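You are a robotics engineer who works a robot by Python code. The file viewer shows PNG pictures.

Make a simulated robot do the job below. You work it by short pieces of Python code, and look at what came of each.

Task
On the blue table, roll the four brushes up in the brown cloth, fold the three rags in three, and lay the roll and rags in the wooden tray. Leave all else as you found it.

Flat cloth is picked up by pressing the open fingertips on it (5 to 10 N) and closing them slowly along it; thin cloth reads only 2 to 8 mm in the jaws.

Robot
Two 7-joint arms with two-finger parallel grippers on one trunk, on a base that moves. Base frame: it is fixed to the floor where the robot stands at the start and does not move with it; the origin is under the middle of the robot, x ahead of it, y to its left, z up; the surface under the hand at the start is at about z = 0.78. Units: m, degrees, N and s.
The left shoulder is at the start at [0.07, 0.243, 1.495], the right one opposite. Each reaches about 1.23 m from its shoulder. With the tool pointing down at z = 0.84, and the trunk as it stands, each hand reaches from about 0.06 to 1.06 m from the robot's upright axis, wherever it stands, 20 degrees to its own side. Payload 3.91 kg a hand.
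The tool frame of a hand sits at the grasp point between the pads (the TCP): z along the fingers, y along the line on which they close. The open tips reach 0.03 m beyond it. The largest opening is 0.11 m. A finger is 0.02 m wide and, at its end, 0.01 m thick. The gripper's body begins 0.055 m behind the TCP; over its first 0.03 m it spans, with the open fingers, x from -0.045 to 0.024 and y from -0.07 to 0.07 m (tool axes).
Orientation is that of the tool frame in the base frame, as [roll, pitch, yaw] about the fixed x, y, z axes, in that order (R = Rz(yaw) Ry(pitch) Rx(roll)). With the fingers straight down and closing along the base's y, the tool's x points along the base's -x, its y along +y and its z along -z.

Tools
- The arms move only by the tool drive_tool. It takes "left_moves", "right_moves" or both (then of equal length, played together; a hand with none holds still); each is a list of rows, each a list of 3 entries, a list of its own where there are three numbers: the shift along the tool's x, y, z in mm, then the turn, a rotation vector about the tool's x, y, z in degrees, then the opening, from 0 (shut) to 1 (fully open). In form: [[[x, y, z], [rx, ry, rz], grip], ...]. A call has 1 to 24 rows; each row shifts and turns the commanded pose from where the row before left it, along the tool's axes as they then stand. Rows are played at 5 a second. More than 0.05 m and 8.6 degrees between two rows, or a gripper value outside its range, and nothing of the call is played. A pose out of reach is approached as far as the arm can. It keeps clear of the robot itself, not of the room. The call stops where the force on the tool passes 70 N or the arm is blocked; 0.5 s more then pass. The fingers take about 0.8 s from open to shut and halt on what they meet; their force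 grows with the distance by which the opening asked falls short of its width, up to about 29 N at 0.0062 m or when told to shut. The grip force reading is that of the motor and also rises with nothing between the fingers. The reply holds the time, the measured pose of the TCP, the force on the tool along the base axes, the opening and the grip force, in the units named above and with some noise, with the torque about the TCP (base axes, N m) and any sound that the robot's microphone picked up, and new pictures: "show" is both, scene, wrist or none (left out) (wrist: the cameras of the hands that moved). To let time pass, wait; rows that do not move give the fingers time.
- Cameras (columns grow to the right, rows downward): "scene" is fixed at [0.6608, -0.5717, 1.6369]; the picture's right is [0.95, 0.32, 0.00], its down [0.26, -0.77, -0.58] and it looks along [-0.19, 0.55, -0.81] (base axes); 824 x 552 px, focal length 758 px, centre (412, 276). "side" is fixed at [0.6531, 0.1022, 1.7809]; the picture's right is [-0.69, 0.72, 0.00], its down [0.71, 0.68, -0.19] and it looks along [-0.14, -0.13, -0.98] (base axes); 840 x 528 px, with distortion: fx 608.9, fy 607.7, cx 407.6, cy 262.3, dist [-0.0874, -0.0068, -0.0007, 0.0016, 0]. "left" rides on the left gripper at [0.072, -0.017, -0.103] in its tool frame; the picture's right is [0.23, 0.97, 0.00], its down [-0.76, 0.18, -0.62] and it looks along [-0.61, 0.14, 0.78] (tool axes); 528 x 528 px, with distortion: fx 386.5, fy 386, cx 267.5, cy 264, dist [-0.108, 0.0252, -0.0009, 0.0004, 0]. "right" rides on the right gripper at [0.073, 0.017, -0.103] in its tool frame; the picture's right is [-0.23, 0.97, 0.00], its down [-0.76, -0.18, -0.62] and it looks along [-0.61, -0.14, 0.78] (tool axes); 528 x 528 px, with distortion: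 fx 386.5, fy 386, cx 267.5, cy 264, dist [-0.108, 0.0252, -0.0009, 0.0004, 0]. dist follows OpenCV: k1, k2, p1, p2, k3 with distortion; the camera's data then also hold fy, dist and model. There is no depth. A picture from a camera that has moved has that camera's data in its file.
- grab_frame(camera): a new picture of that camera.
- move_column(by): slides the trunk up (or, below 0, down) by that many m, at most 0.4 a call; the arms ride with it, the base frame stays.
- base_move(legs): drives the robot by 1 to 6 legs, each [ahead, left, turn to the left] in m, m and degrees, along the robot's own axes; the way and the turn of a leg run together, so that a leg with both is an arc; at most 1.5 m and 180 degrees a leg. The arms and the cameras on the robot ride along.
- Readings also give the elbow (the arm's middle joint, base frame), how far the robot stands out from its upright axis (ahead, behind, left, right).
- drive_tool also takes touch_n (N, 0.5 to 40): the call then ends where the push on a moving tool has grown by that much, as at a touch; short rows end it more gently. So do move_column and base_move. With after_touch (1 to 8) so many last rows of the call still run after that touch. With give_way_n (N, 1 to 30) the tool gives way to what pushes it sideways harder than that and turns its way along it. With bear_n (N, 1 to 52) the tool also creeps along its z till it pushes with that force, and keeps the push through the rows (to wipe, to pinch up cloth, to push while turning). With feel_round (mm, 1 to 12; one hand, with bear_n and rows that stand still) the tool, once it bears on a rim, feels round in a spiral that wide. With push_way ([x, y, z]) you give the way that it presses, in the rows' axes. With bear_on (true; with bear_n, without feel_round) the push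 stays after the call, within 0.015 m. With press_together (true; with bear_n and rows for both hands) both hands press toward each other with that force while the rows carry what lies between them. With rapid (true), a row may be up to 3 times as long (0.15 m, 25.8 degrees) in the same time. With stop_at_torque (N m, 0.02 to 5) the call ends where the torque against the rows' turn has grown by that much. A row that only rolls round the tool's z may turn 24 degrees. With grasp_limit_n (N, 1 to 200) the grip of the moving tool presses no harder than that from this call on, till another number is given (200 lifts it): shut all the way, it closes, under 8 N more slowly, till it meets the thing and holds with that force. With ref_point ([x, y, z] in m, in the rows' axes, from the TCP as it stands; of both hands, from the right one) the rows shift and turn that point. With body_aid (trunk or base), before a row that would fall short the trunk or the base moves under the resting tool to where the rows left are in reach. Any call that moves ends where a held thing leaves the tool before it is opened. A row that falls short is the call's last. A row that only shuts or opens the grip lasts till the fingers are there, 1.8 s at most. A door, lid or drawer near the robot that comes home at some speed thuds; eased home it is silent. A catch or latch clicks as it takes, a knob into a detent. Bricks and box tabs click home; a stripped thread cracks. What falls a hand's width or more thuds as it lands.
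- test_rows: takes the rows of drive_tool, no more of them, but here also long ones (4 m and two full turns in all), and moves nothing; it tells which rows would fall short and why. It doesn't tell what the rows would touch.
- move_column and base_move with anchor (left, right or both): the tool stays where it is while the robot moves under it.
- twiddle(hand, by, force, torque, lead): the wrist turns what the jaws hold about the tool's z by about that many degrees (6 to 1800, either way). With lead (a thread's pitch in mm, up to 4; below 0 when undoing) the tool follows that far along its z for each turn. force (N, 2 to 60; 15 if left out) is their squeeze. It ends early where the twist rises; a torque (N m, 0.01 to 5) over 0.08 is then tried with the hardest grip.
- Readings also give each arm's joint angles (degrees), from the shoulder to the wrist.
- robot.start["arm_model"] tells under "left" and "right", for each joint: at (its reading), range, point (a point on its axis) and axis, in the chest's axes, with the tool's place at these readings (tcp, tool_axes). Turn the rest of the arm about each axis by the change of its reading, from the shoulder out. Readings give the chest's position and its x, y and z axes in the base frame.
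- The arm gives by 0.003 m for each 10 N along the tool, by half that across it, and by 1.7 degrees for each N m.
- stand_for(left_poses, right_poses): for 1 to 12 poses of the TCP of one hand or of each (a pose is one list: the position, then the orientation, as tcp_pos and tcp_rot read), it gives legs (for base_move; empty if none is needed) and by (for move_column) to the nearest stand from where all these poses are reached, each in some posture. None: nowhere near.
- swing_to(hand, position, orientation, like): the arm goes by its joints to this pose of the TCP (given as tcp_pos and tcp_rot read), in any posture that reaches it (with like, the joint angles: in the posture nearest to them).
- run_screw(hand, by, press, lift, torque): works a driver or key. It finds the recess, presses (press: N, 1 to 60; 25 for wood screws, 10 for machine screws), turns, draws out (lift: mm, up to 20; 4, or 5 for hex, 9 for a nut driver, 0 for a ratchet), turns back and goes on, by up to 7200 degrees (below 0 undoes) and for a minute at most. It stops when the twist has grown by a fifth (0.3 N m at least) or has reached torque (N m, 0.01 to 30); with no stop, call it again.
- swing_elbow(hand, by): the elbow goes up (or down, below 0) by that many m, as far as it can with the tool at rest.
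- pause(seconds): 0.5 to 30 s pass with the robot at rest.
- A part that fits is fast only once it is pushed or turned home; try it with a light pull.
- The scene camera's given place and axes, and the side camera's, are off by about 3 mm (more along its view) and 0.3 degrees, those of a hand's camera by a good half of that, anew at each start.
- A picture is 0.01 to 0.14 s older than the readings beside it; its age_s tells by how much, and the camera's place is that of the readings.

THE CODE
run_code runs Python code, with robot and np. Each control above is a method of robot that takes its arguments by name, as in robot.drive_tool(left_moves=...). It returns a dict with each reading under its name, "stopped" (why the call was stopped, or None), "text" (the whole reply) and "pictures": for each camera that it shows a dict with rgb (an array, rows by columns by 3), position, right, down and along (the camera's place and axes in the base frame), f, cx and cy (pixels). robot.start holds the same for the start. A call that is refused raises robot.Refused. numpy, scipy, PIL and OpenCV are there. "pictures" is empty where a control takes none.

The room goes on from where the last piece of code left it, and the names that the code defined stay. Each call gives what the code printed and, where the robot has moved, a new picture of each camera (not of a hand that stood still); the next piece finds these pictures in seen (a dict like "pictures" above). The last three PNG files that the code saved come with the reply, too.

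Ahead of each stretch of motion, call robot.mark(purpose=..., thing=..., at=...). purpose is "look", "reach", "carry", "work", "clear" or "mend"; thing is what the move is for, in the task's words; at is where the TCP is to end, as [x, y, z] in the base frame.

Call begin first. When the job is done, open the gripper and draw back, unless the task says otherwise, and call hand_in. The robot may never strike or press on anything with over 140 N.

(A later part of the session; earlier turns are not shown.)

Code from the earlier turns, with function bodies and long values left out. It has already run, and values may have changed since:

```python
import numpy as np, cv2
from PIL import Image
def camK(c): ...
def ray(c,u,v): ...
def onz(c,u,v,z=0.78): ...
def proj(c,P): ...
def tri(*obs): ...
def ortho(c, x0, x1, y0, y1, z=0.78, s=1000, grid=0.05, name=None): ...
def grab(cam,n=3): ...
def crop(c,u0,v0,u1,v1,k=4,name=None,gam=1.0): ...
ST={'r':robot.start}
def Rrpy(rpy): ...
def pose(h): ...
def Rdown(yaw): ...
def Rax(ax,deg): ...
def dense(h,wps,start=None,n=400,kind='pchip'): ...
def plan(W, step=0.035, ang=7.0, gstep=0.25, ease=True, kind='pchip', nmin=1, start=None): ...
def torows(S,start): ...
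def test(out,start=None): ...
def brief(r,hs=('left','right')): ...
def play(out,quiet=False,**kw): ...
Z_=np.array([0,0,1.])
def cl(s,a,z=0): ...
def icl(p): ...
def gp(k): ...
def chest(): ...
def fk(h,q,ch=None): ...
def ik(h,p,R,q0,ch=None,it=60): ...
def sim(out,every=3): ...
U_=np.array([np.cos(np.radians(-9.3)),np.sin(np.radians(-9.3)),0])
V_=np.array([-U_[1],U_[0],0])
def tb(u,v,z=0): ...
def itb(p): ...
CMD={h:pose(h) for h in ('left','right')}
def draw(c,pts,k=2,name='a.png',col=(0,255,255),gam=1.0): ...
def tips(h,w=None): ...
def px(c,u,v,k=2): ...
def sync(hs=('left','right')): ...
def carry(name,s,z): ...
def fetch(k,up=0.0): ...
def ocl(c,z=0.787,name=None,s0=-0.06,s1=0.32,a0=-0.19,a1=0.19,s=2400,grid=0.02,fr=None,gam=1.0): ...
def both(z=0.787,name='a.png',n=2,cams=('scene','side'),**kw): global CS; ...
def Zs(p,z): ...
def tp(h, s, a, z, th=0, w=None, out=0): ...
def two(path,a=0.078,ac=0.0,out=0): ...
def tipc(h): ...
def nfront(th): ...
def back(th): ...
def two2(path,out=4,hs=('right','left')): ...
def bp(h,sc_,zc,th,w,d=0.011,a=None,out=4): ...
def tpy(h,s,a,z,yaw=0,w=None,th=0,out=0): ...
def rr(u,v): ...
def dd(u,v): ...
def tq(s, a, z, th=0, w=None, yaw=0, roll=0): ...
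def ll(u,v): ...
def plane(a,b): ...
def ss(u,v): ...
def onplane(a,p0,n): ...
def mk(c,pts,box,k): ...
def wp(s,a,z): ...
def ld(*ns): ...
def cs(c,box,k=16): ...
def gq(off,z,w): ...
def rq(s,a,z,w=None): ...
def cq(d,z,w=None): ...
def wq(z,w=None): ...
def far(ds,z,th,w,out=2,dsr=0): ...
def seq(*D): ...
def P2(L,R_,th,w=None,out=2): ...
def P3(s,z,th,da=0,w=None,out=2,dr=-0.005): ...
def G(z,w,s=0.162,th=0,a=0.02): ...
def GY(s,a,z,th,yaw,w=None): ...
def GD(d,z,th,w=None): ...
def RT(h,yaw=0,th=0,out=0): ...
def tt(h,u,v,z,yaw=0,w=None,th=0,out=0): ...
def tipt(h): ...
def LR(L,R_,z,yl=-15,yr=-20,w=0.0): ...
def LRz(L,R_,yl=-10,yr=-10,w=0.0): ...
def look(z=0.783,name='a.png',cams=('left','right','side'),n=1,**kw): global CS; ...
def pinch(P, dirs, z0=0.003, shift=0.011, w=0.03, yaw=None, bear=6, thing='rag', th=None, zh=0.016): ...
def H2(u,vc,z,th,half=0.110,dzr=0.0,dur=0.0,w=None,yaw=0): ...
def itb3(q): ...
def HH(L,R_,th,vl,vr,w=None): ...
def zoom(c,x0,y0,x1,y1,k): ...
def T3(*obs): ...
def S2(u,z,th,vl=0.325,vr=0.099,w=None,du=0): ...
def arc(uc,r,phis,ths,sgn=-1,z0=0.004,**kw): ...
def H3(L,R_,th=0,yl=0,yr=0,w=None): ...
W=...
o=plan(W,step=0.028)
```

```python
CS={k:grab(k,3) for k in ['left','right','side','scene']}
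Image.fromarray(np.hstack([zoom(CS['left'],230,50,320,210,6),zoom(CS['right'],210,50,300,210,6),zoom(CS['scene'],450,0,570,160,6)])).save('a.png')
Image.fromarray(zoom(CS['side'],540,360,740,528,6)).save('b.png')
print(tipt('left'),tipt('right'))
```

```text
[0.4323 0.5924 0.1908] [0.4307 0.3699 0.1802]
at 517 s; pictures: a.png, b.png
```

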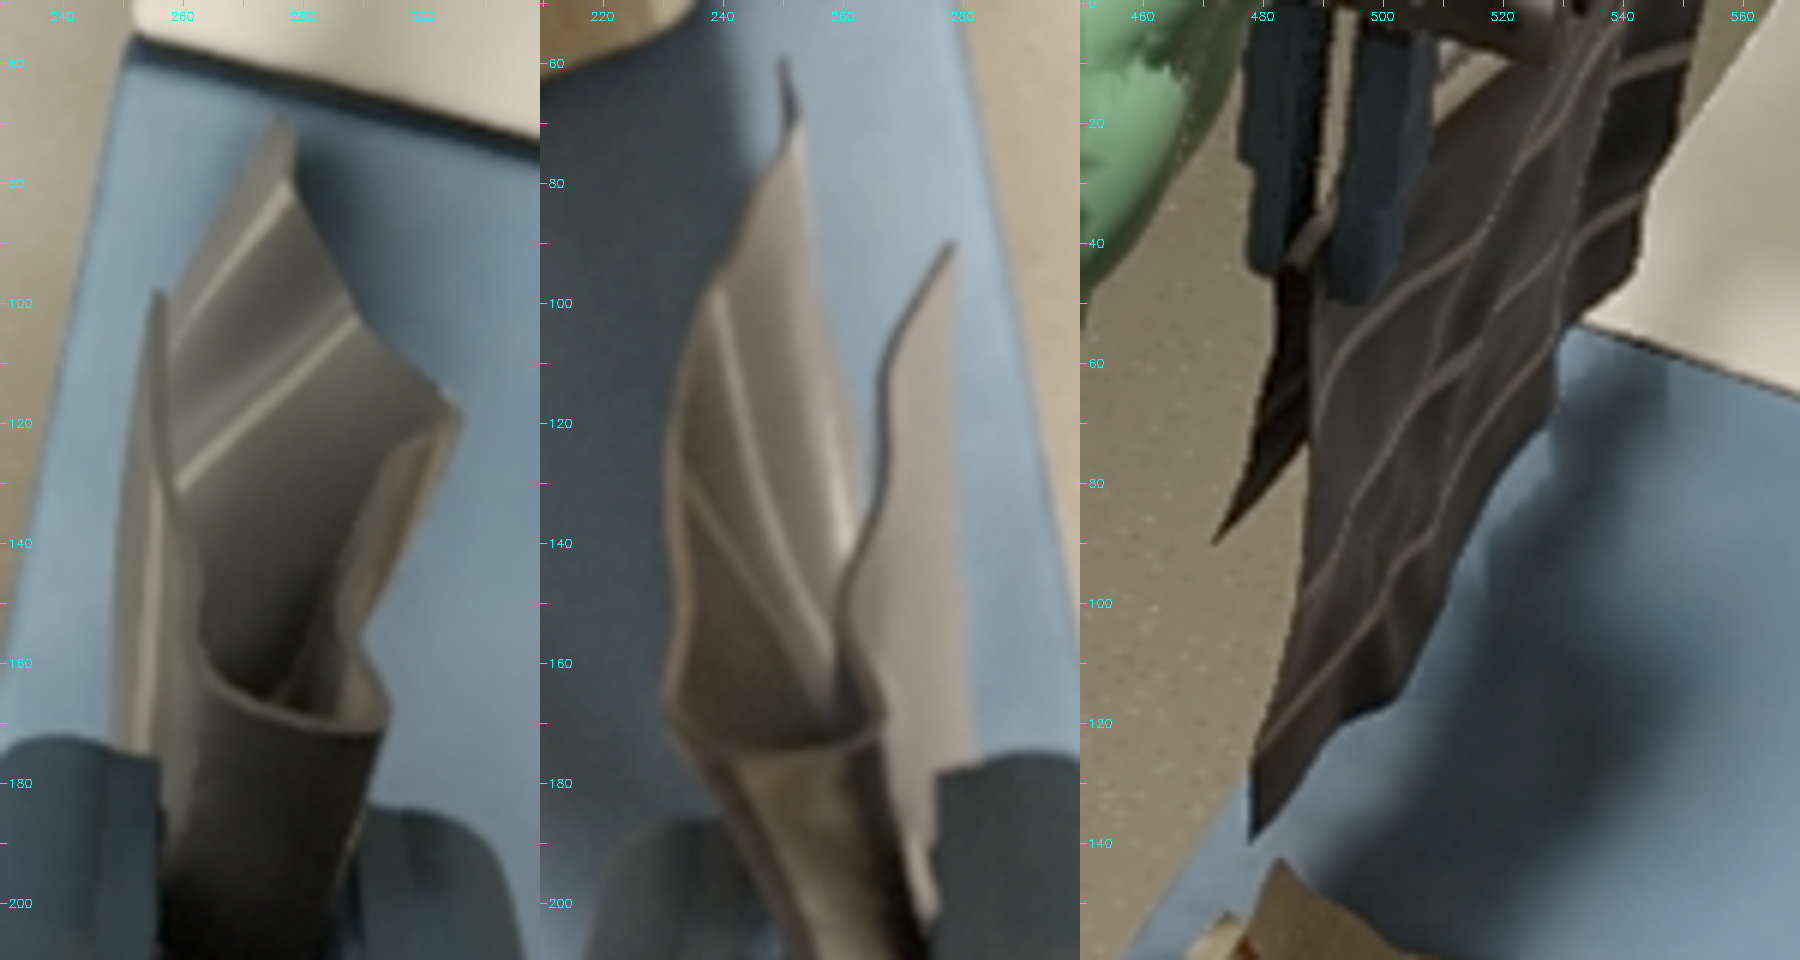

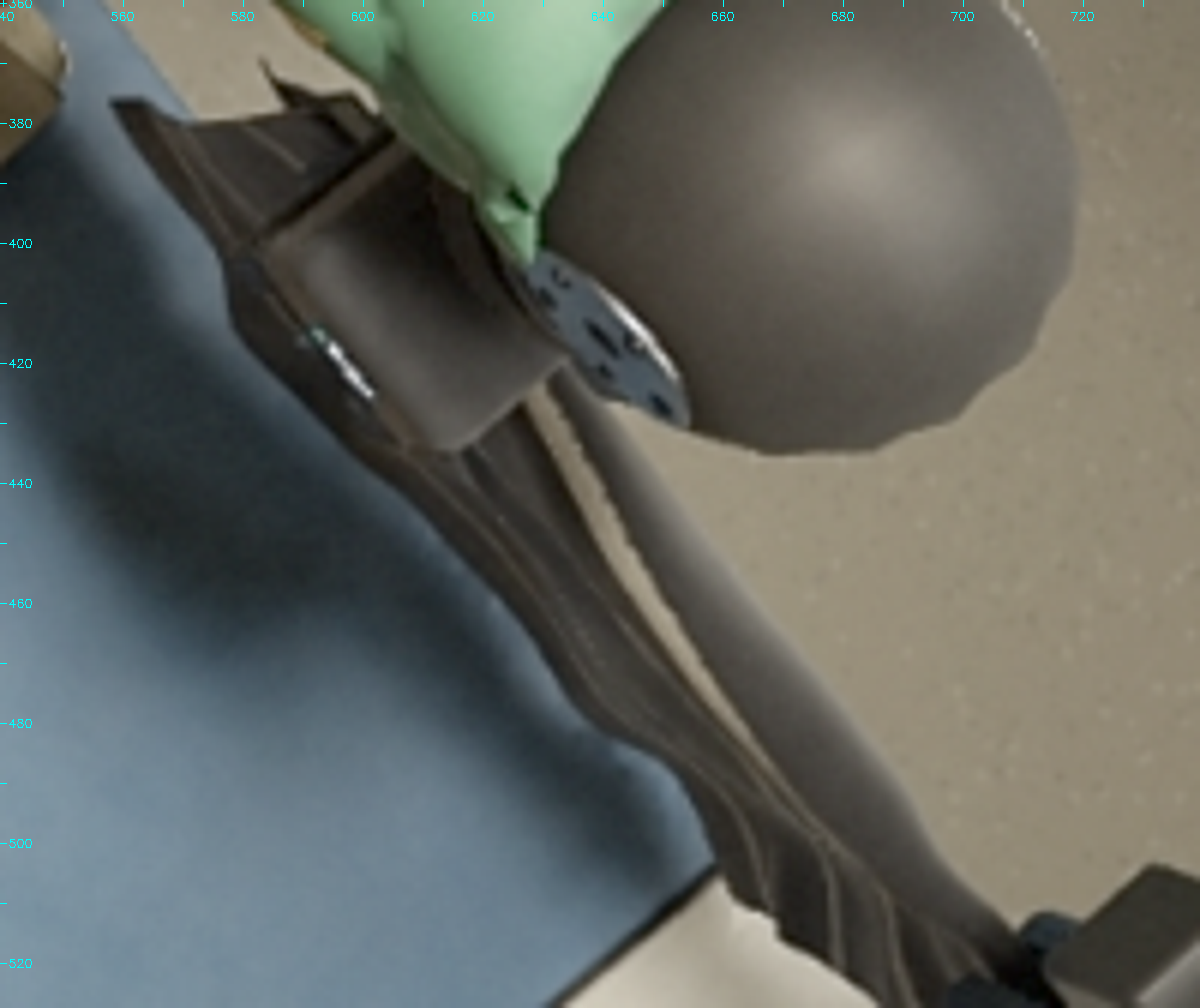

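```python
print('R bottom',T3((CS['scene'],478,140),(CS['right'],250,59),(CS['side'],558,377)))
print('R flap',T3((CS['scene'],472,90),(CS['right'],278,90),(CS['side'],583,369)))
print('L bottom',T3((CS['scene'],542,44),(CS['left'],277,69)), tri((CS['scene'],542,44),(CS['left'],277,69))[1])
print('mid bottom',T3((CS['scene'],502,116),(CS['side'],579,413)),tri((CS['scene'],502,116),(CS['side'],579,413))[1])
print('mid bottom2',T3((CS['scene'],528,70),(CS['side'],641,480)),tri((CS['scene'],528,70),(CS['side'],641,480))[1])
```

```text
R bottom [0.4352 0.3454 0.0226]
R flap [0.4176 0.3466 0.1139]
L bottom [0.4338 0.6079 0.023 ] [0.0022, 0.0022]
mid bottom [0.4438 0.4122 0.021 ] [0.0002, 0.0002]
mid bottom2 [ 0.4278  0.5616 -0.0015] [0.0003, 0.0003]
at 517 s; pictures: none, as the robot has not moved
```

```python
def layfold(u0,Lh,vl,vr,thend=-64,phend=79,zb=0.0,dz=0.0):
    # Lh: {hand: hanging length}; returns way points for laying the first third and folding back
    out={}
    for h,v in (('left',vl),('right',vr)):
        L=Lh[h]; zr=0.076+(L-0.168)/2; ur=u0[h]+0.098+(L-0.168)/2; rad=zr-0.004
        pts=[(u0[h]+0.006,L,2),(u0[h]+0.028,L-0.022,5),(ur-0.031,zr+0.031,7),(ur,zr,4)]
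        A=[(ur-rad*np.sin(np.radians(p)),0.004+rad*np.cos(np.radians(p))+dz*p/phend,t*thend/-64) for p,t in zip([15,35,58,phend],[-8,-26,-46,-64])]
        out[h]=([tt(h,u,v,z+zb,th=t) for u,z,t in pts],[tt(h,u,v,z+zb,th=t) for u,z,t in A],A[-1])
    return out
LF=layfold({'left':0.434,'right':0.435},{'left':0.168,'right':0.158},0.593,0.370,phend=78,dz=0.001)
robot.mark(purpose='work',thing='dark rag',at=list(LF['left'][1][-1][0]))
r=play(plan({h:LF[h][0] for h in LF},step=0.020),quiet=True)
CS={k:grab(k,1) for k in ['left','right','side']}
Image.fromarray(np.hstack([CS['left']['rgb'],CS['right']['rgb'],CS['side']['rgb']])).save('b.png')
print(r['left_grip_width'],r['right_grip_width'],tipt('left'),tipt('right'))
```

```text
0.0105 0.01 [0.5319 0.5926 0.0768] [0.527  0.3684 0.0691]
at 520 s; pictures: scene, right, left, side, b.png
```

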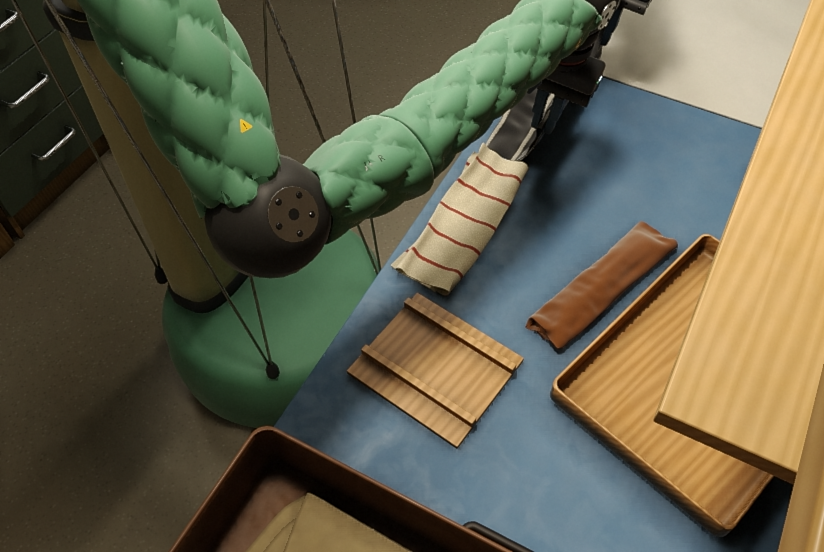

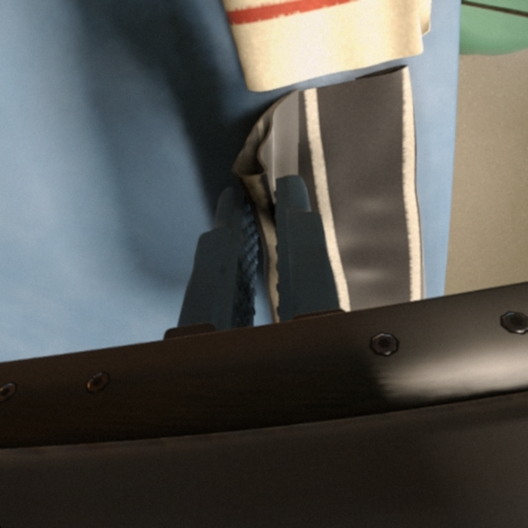

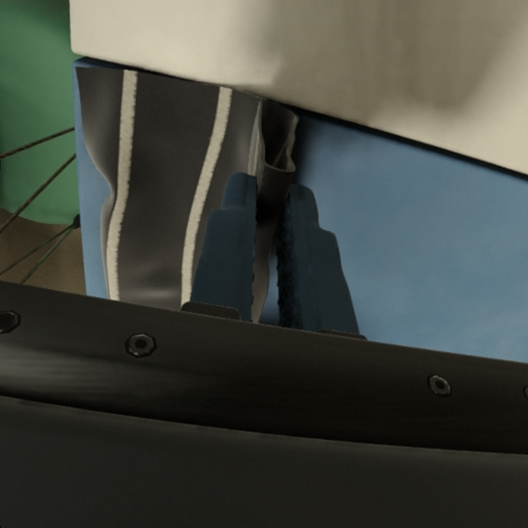

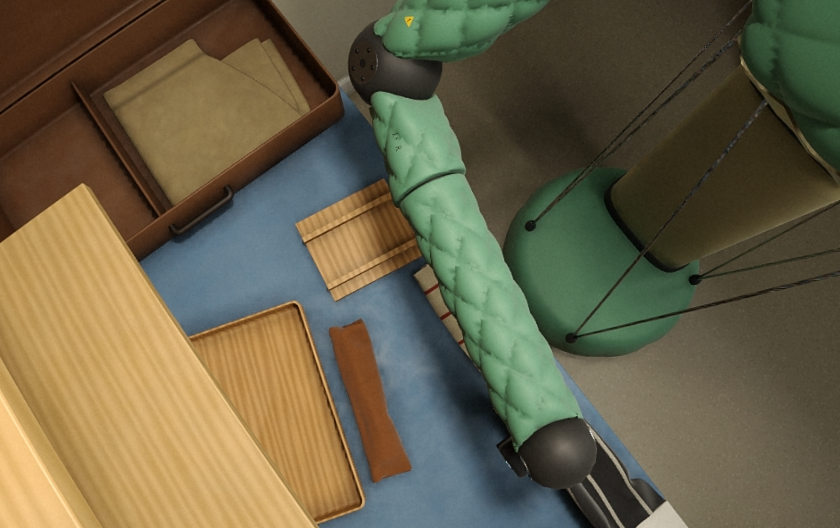

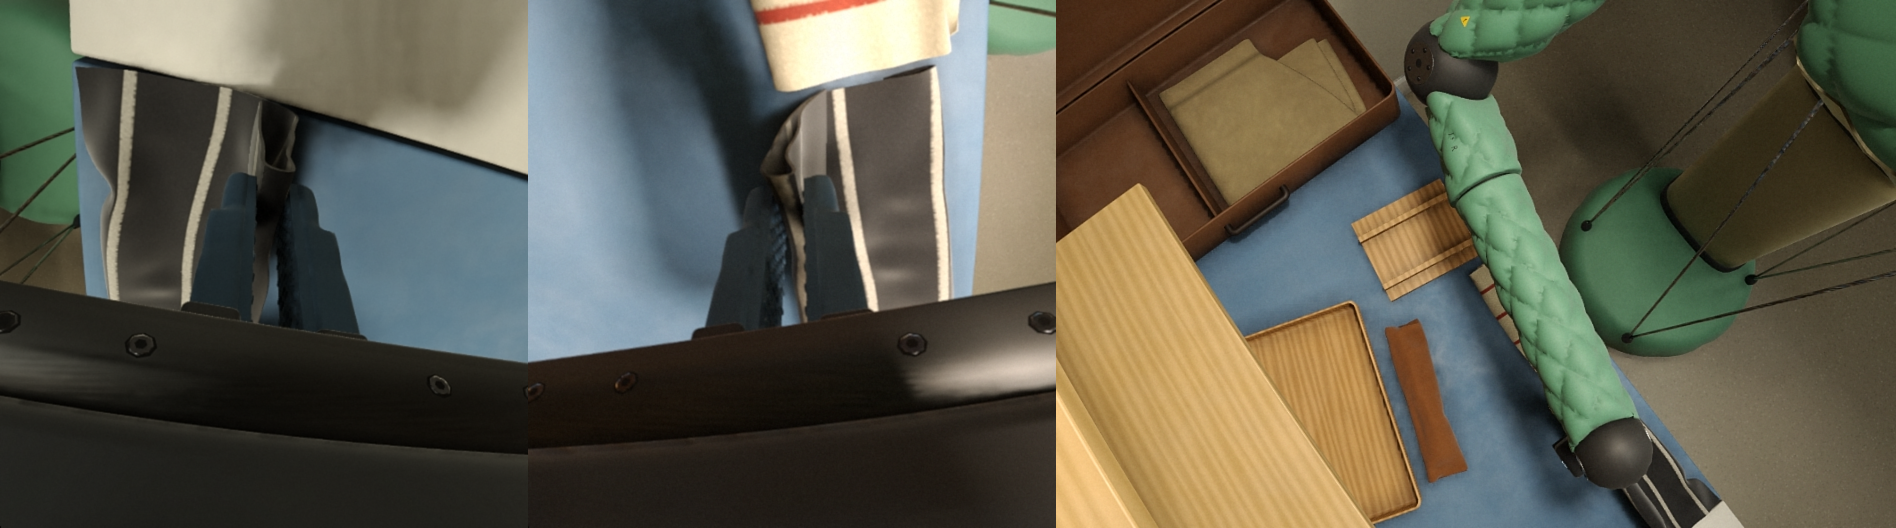

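```python
def D2(u,z,th,w=None,dl=0.004,vl=0.591,vr=0.369): return {'left':tt('left',u+dl,vl,z+dl,th=th,w=w),'right':tt('right',u,vr,z,th=th,w=w)}
W=seq(D2(0.495,0.115,2),D2(0.44,0.170,0),D2(0.392,0.172,0),D2(0.382,0.135,0))
o=plan(W,step=0.022); test(o)
robot.mark(purpose='mend',thing='dark rag',at=list(W['left'][-1][0]))
r=play(o)
```

```text
every row is in reach
  err left [0.1 0.  2. ] 0.63
  err right [-1.7 -1.5 -2.6] 0.22
t 522.7 stopped: None
  left pos [0.4765, 0.5209, 0.951] rot [-179.4, 0.2, 80.7] F [-0.6, 0.2, 0.9] w 0.0105 gf 19.9 elb [0.342, 0.969, 1.321] q [31.8, 71.1, -78.9, 134.1, 45.0, -72.4, -22.1]
  right pos [0.4349, 0.3009, 0.9424] rot [180.0, 0.2, -99.4] F [-0.3, 0.1, -0.3] w 0.01 gf 20.5 elb [0.338, -0.19, 1.066] q [33.4, 21.2, -83.5, 121.0, 36.0, -101.1, 1.4]
  > left joints allow a turn about the tool's z of: [150.0, -270.0]
  > right joints allow a turn about the tool's z of: [200.0, -220.0]
at 523 s; pictures: scene, right, left, side
```

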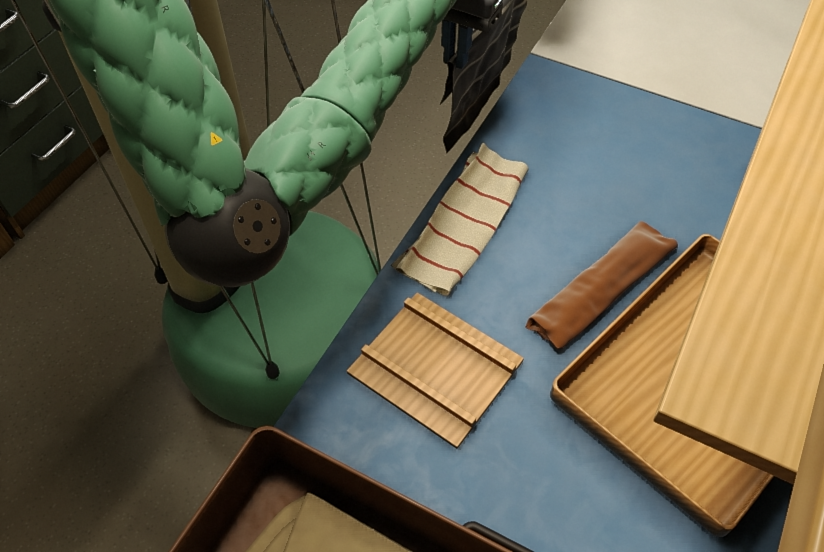

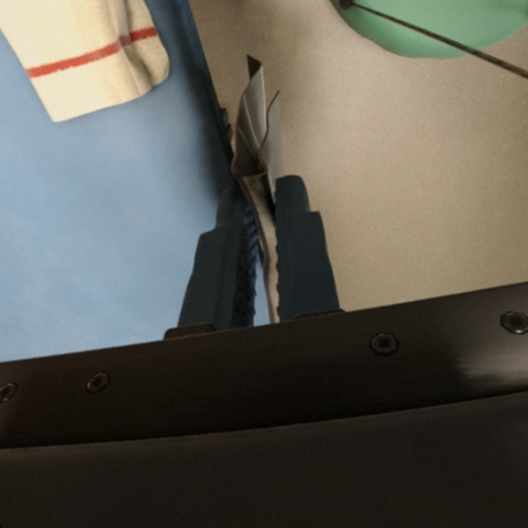

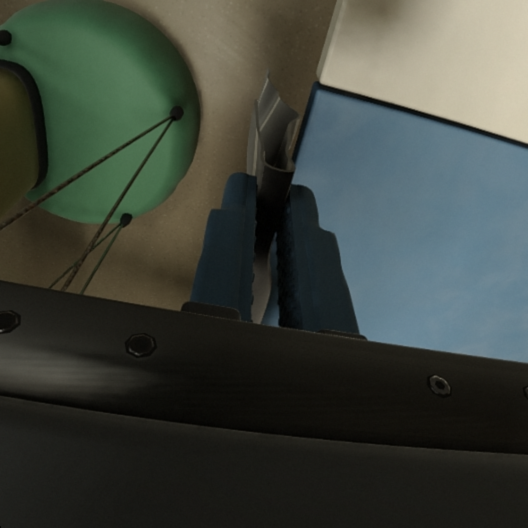

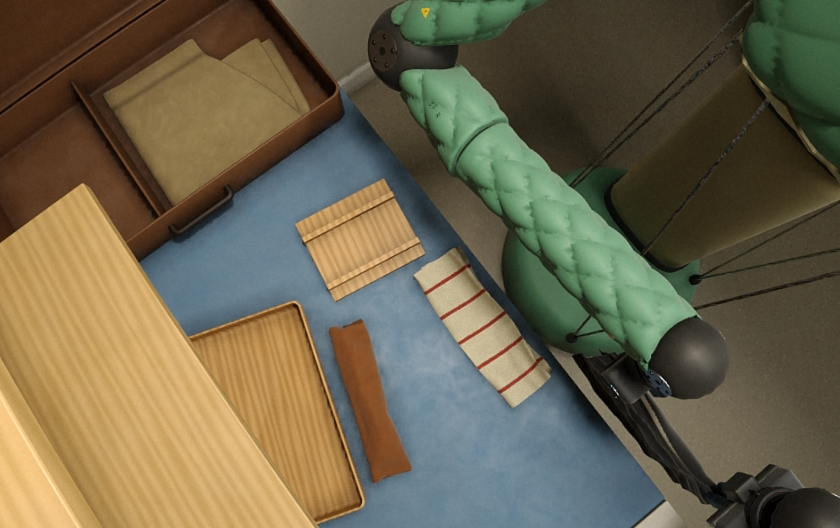

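```python
W=seq(D2(0.41,0.118,3),D2(0.48,0.088,10),D2(0.558,0.072,12))
robot.mark(purpose='work',thing='dark rag',at=list(W['left'][-1][0]))
r=play(plan(W,step=0.022))
look(0.782,'a.png',cams=('left','side','right'),n=1,s0=0.39,s1=0.60,a0=0.32,a1=0.64,grid=0.01,gam=0.6)
```

```text
err left [-0.3 -0.   0.7] 0.1
  err right [-1.8 -1.3 -2. ] 0.35
t 526.2 stopped: None
  left pos [0.656, 0.4914, 0.886] rot [-168.0, 0.1, 80.7] F [-1.0, -0.8, 0.2] w 0.0105 gf 20.6 elb [0.441, 0.882, 1.255] q [42.0, 56.2, -77.3, 107.1, 65.5, -78.9, -39.5]
  right pos [0.6147, 0.2717, 0.8793] rot [168.2, -0.2, -99.5] F [-0.4, 0.5, -0.8] w 0.0097 gf 19.3 elb [0.394, -0.169, 1.096] q [39.5, 17.9, -75.7, 96.0, 53.3, -93.7, -17.3]
  > left joints allow a turn about the tool's z of: [130.0, -220.0]
  > right joints allow a turn about the tool's z of: [220.0, -160.0]
at 527 s; pictures: scene, right, left, side, a.png
```

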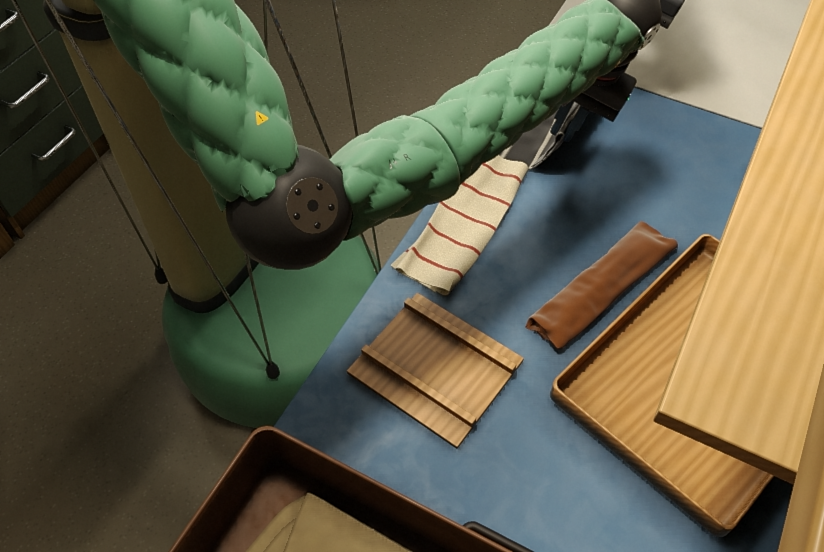

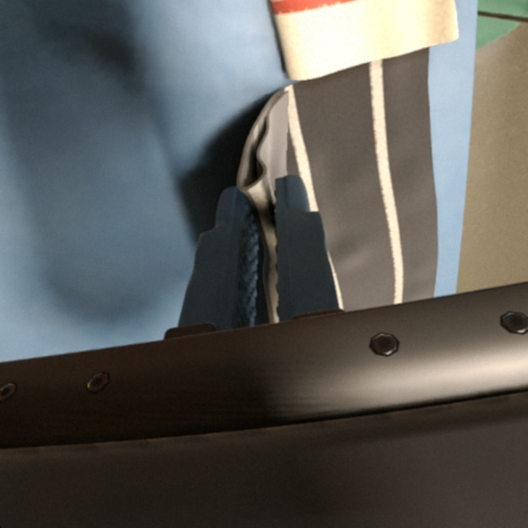

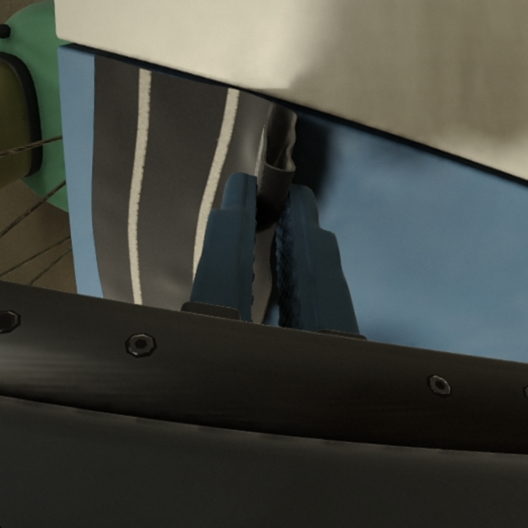

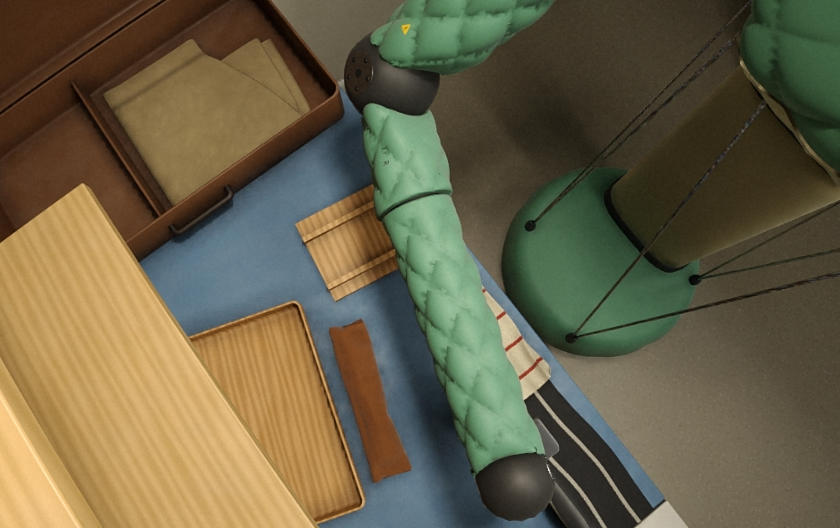

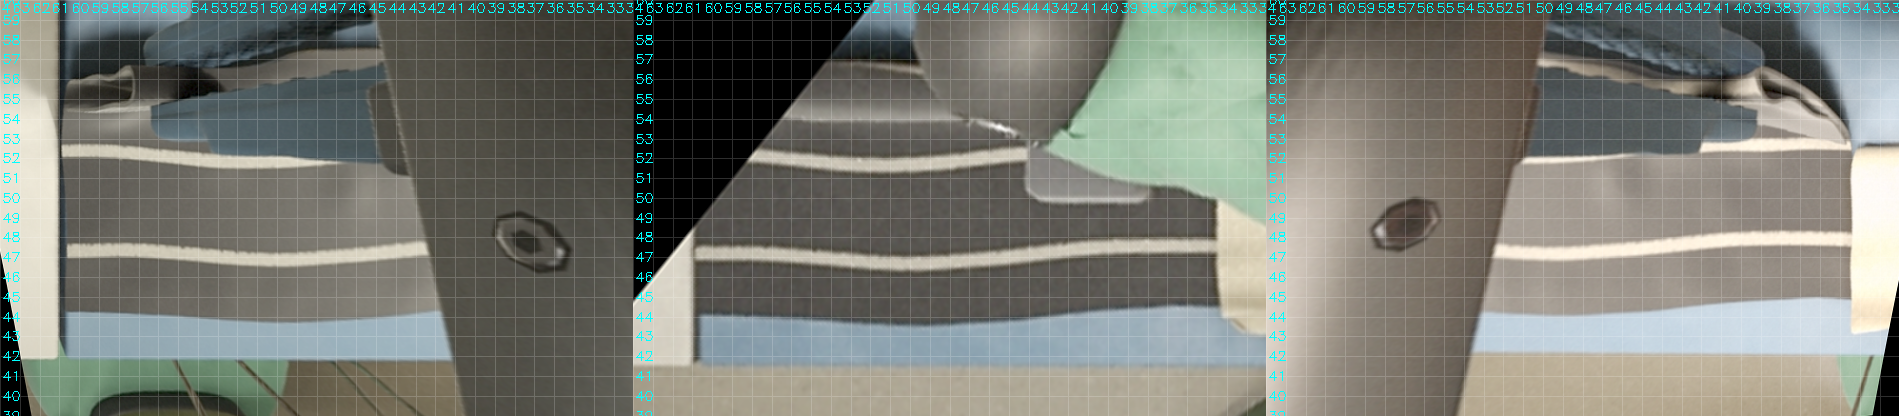

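```python
LF=layfold({'left':0.442,'right':0.447},{'left':0.168,'right':0.158},0.592,0.372,phend=78,dz=0.001)
W={h:[LF[h][0][-1]]+LF[h][1] for h in LF}
W['right']=[(p+0.002*Z_,R,w) for p,R,w in W['right']]
robot.mark(purpose='work',thing='dark rag',at=list(W['left'][-1][0]))
r=play(plan(W,step=0.020),quiet=True)
CS={k:grab(k,1) for k in ['left','right']}
Image.fromarray(np.hstack([CS['left']['rgb'],CS['right']['rgb']])).save('b.png')
def release(LF,V,w0=0.0,thend=-64,dzr=0.0):
    W={}
    for h in LF:
        u,z,t=LF[h][2]; z+=dzr if h=='right' else 0
        W[h]=[tt(h,u-0.001,V[h],z+0.004,th=t,w=w0+0.011),tt(h,u-0.017,V[h],z+0.010,th=t+2,w=w0+0.014),tt(h,u-0.042,V[h],z+0.030,th=t+10,w=w0+0.02),tt(h,u-0.040,V[h],z+0.065,th=t+22,w=w0+0.02)]
    return W
W=release(LF,{'left':0.592,'right':0.372},w0=0.009,dzr=0.002)
robot.mark(purpose='clear',thing='dark rag',at=list(W['left'][-1][0]))
r=play(plan(W,step=0.018,gstep=0.08))
look(0.784,'a.png',cams=('scene','side'),n=2,s0=0.39,s1=0.60,a0=0.28,a1=0.66,grid=0.01,gam=0.6)
```

```text
err left [0.1 0.3 1.2] 0.24
  err right [-2.  -1.4 -1.9] 0.2
t 533.2 stopped: None
  left pos [0.4999, 0.5183, 0.8885] rot [138.2, 0.1, 80.8] F [-0.2, 0.4, 0.6] w 0.0287 gf 0.1 elb [0.282, 0.968, 1.271] q [12.0, 68.5, -76.0, 129.3, -19.5, -60.0, 4.4]
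  right pos [0.4671, 0.2987, 0.8863] rot [-138.0, 0.0, -99.1] F [0.4, -0.5, 0.8] w 0.029 gf 0.0 elb [0.319, -0.183, 1.053] q [31.8, 20.8, -97.8, 116.2, -13.2, -96.9, 6.2]
  > left joints allow a turn about the tool's z of: [200.0, -280.0]
  > right joints allow a turn about the tool's z of: [200.0, -230.0]
at 533 s; pictures: scene, right, left, side, b.png, a.png
```

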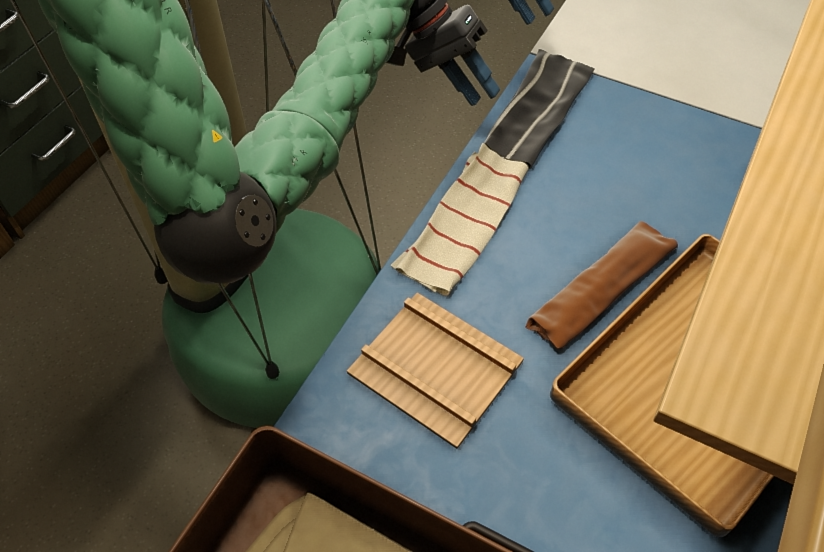

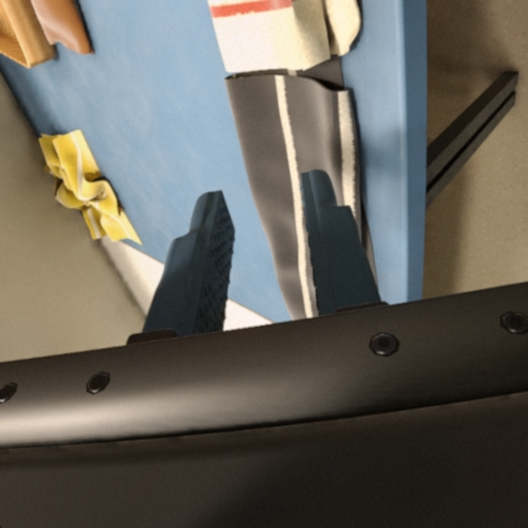

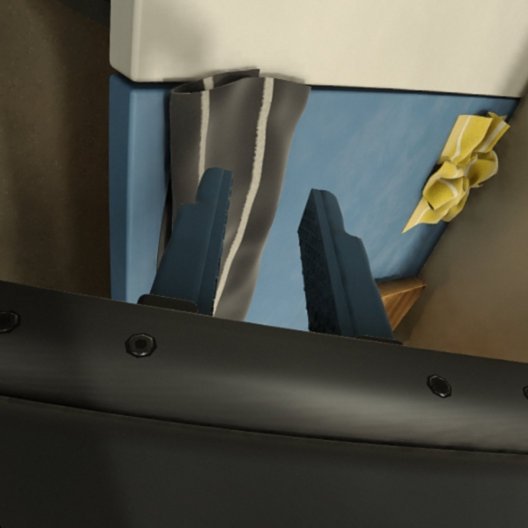

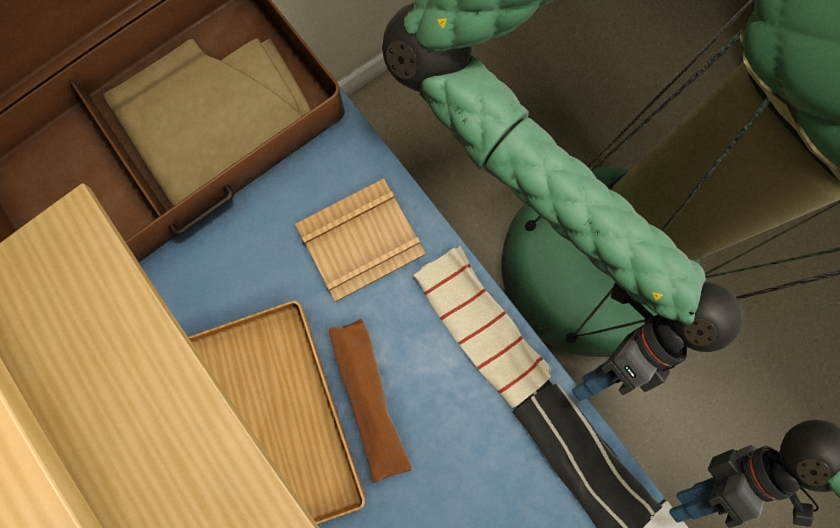

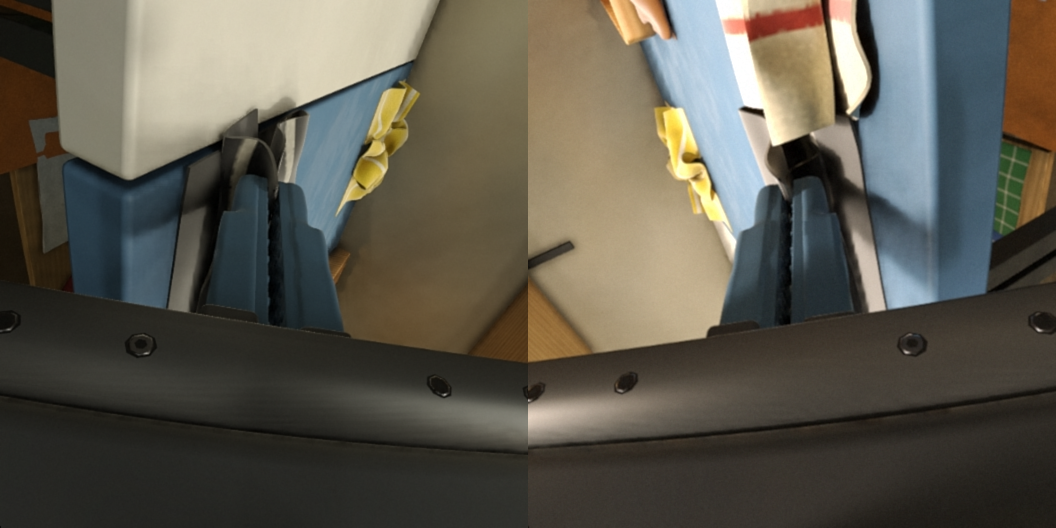

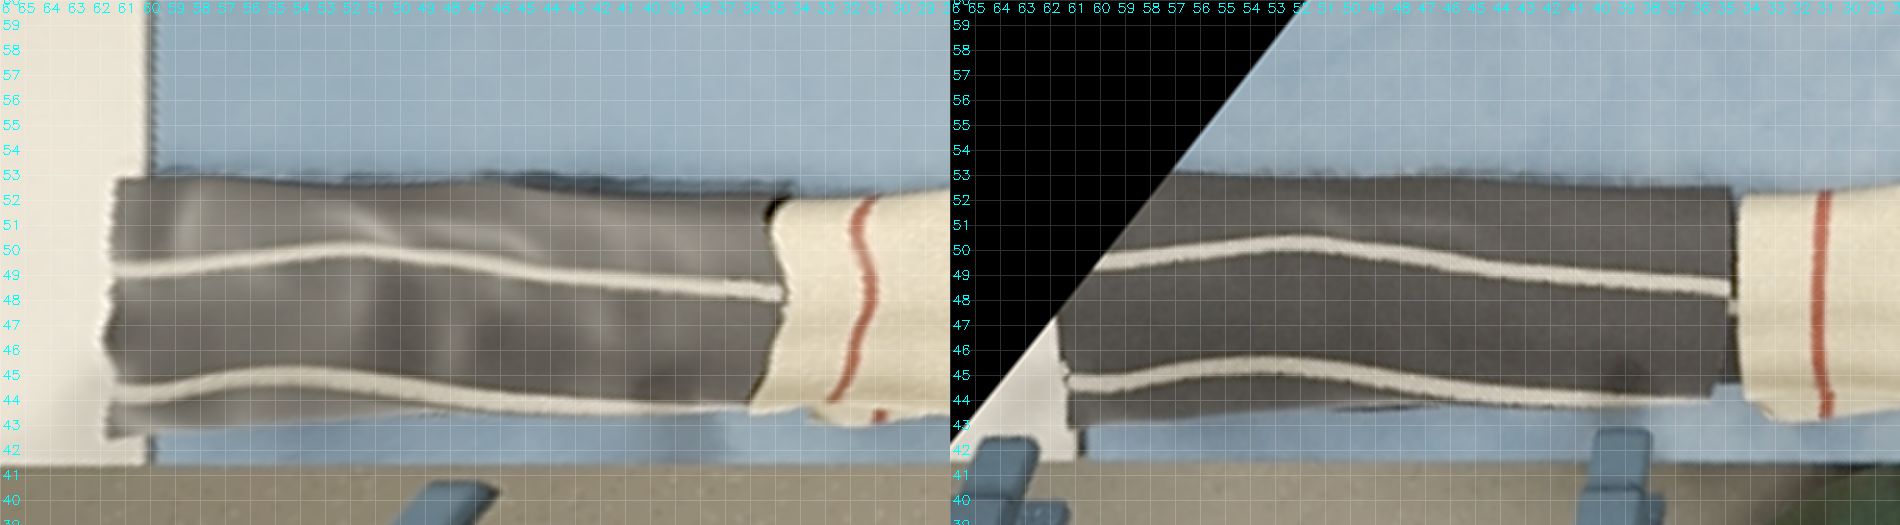

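```python
CS={k:grab(k,4) for k in ['left','right']}
Image.fromarray(np.hstack([zoom(CS['left'],390,95,528,245,6),zoom(CS['right'],20,110,160,260,6)])).save('a.png')
def clear(out,every=3):
    for h,S in out.items():
        q=ST['r'][h+'_joint angles']
        for i,(p,R,g) in enumerate(S):
            q,e=ik(h,p,R,q)
            if i%every==0 or i==len(S)-1:
                t,Rt,pts,_=fk(h,q); E=pts[3]; Wr=pts[5]
                P=np.array([E+(Wr-E)*s for s in np.linspace(0,1,41)])
                u=P@U_; z=P[:,2]
                d=np.hypot(np.maximum(0.787-u,0),np.maximum(1.135-z,0))
                print(h,i,'elb uvz',np.round([E@U_,E@V_,E[2]],3),'wr',np.round([Wr@U_,Wr@V_,Wr[2]],3),'dmin',d.min().round(3),'s',np.argmin(d)/40,q.round(0))
W=seq(HH((0.56,0.10),(0.56,0.10),-15,0.58,0.40),HH((0.75,0.06),(0.75,0.06),-5,0.57,0.42),HH((0.91,0.045),(0.91,0.045),0,0.565,0.425),HH((0.91,0.003),(0.91,0.003),0,0.565,0.425))
o=plan(W,step=0.035); clear(o,3); test(o)
```

```text
left 0 elb uvz [0.135 1.002 1.267] wr [0.311 0.59  1.043] dmin 0.484 s 1.0 [ 16.  68. -76. 128.  -9. -60.  -1.]
left 3 elb uvz [0.216 0.98  1.26 ] wr [0.466 0.582 1.089] dmin 0.324 s 1.0 [ 31.  63. -74. 121.  30. -65. -23.]
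left 6 elb uvz [0.281 0.941 1.238] wr [0.588 0.576 1.087] dmin 0.205 s 1.0 [ 39.  55. -73. 109.  46. -69. -34.]
left 9 elb uvz [0.343 0.888 1.217] wr [0.698 0.571 1.064] dmin 0.114 s 1.0 [ 44.  47. -73.  93.  53. -70. -43.]
left 12 elb uvz [0.418 0.811 1.21 ] wr [0.826 0.567 1.055] dmin 0.061 s 0.85 [ 50.  37. -72.  73.  60. -72. -55.]
left 15 elb uvz [0.471 0.736 1.212] wr [0.91  0.565 1.043] dmin 0.042 s 0.675 [ 54.  27. -72.  54.  64. -72. -65.]
left 17 elb uvz [0.473 0.712 1.198] wr [0.91  0.565 1.003] dmin 0.071 s 0.65 [ 53.  25. -72.  48.  63. -69. -67.]
right 0 elb uvz [ 0.352 -0.123  1.061] wr [0.316 0.376 1.044] dmin 0.441 s 0.0 [ 33.  20. -94. 115.  -6. -95.   4.]
right 3 elb uvz [ 0.395 -0.1    1.084] wr [0.467 0.395 1.089] dmin 0.323 s 1.0 [ 38.  18. -82. 107.  22. -92.  -6.]
right 6 elb uvz [ 0.43  -0.066  1.105] wr [0.588 0.409 1.086] dmin 0.205 s 1.0 [ 42.  14. -77.  94.  34. -88. -15.]
right 9 elb uvz [ 0.46  -0.018  1.125] wr [0.698 0.418 1.064] dmin 0.114 s 1.0 [ 45.   9. -75.  78.  40. -83. -25.]
right 12 elb uvz [0.498 0.063 1.167] wr [0.826 0.424 1.054] dmin 0.063 s 0.825 [ 51.   1. -71.  54.  47. -78. -39.]
right 15 elb uvz [0.515 0.179 1.227] wr [0.91  0.425 1.043] dmin 0.032 s 0.65 [ 57. -12. -68.  23.  52. -71. -54.]
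right 17 elb uvz [0.499 0.247 1.248] wr [0.9   0.422 1.005] dmin 0.053 s 0.65 [ 58. -19. -68.   5.  55. -63. -62.]
right hand would fall short: row 18 (row 18: the arm is stretched; short by 0.007 m and 0.0 degrees; the last pose is in reach with the trunk moved by -0.05 m; with body_aid the robot looks for a place from which the rows are in reach)
at 533 s; pictures: scene, side, a.png
```

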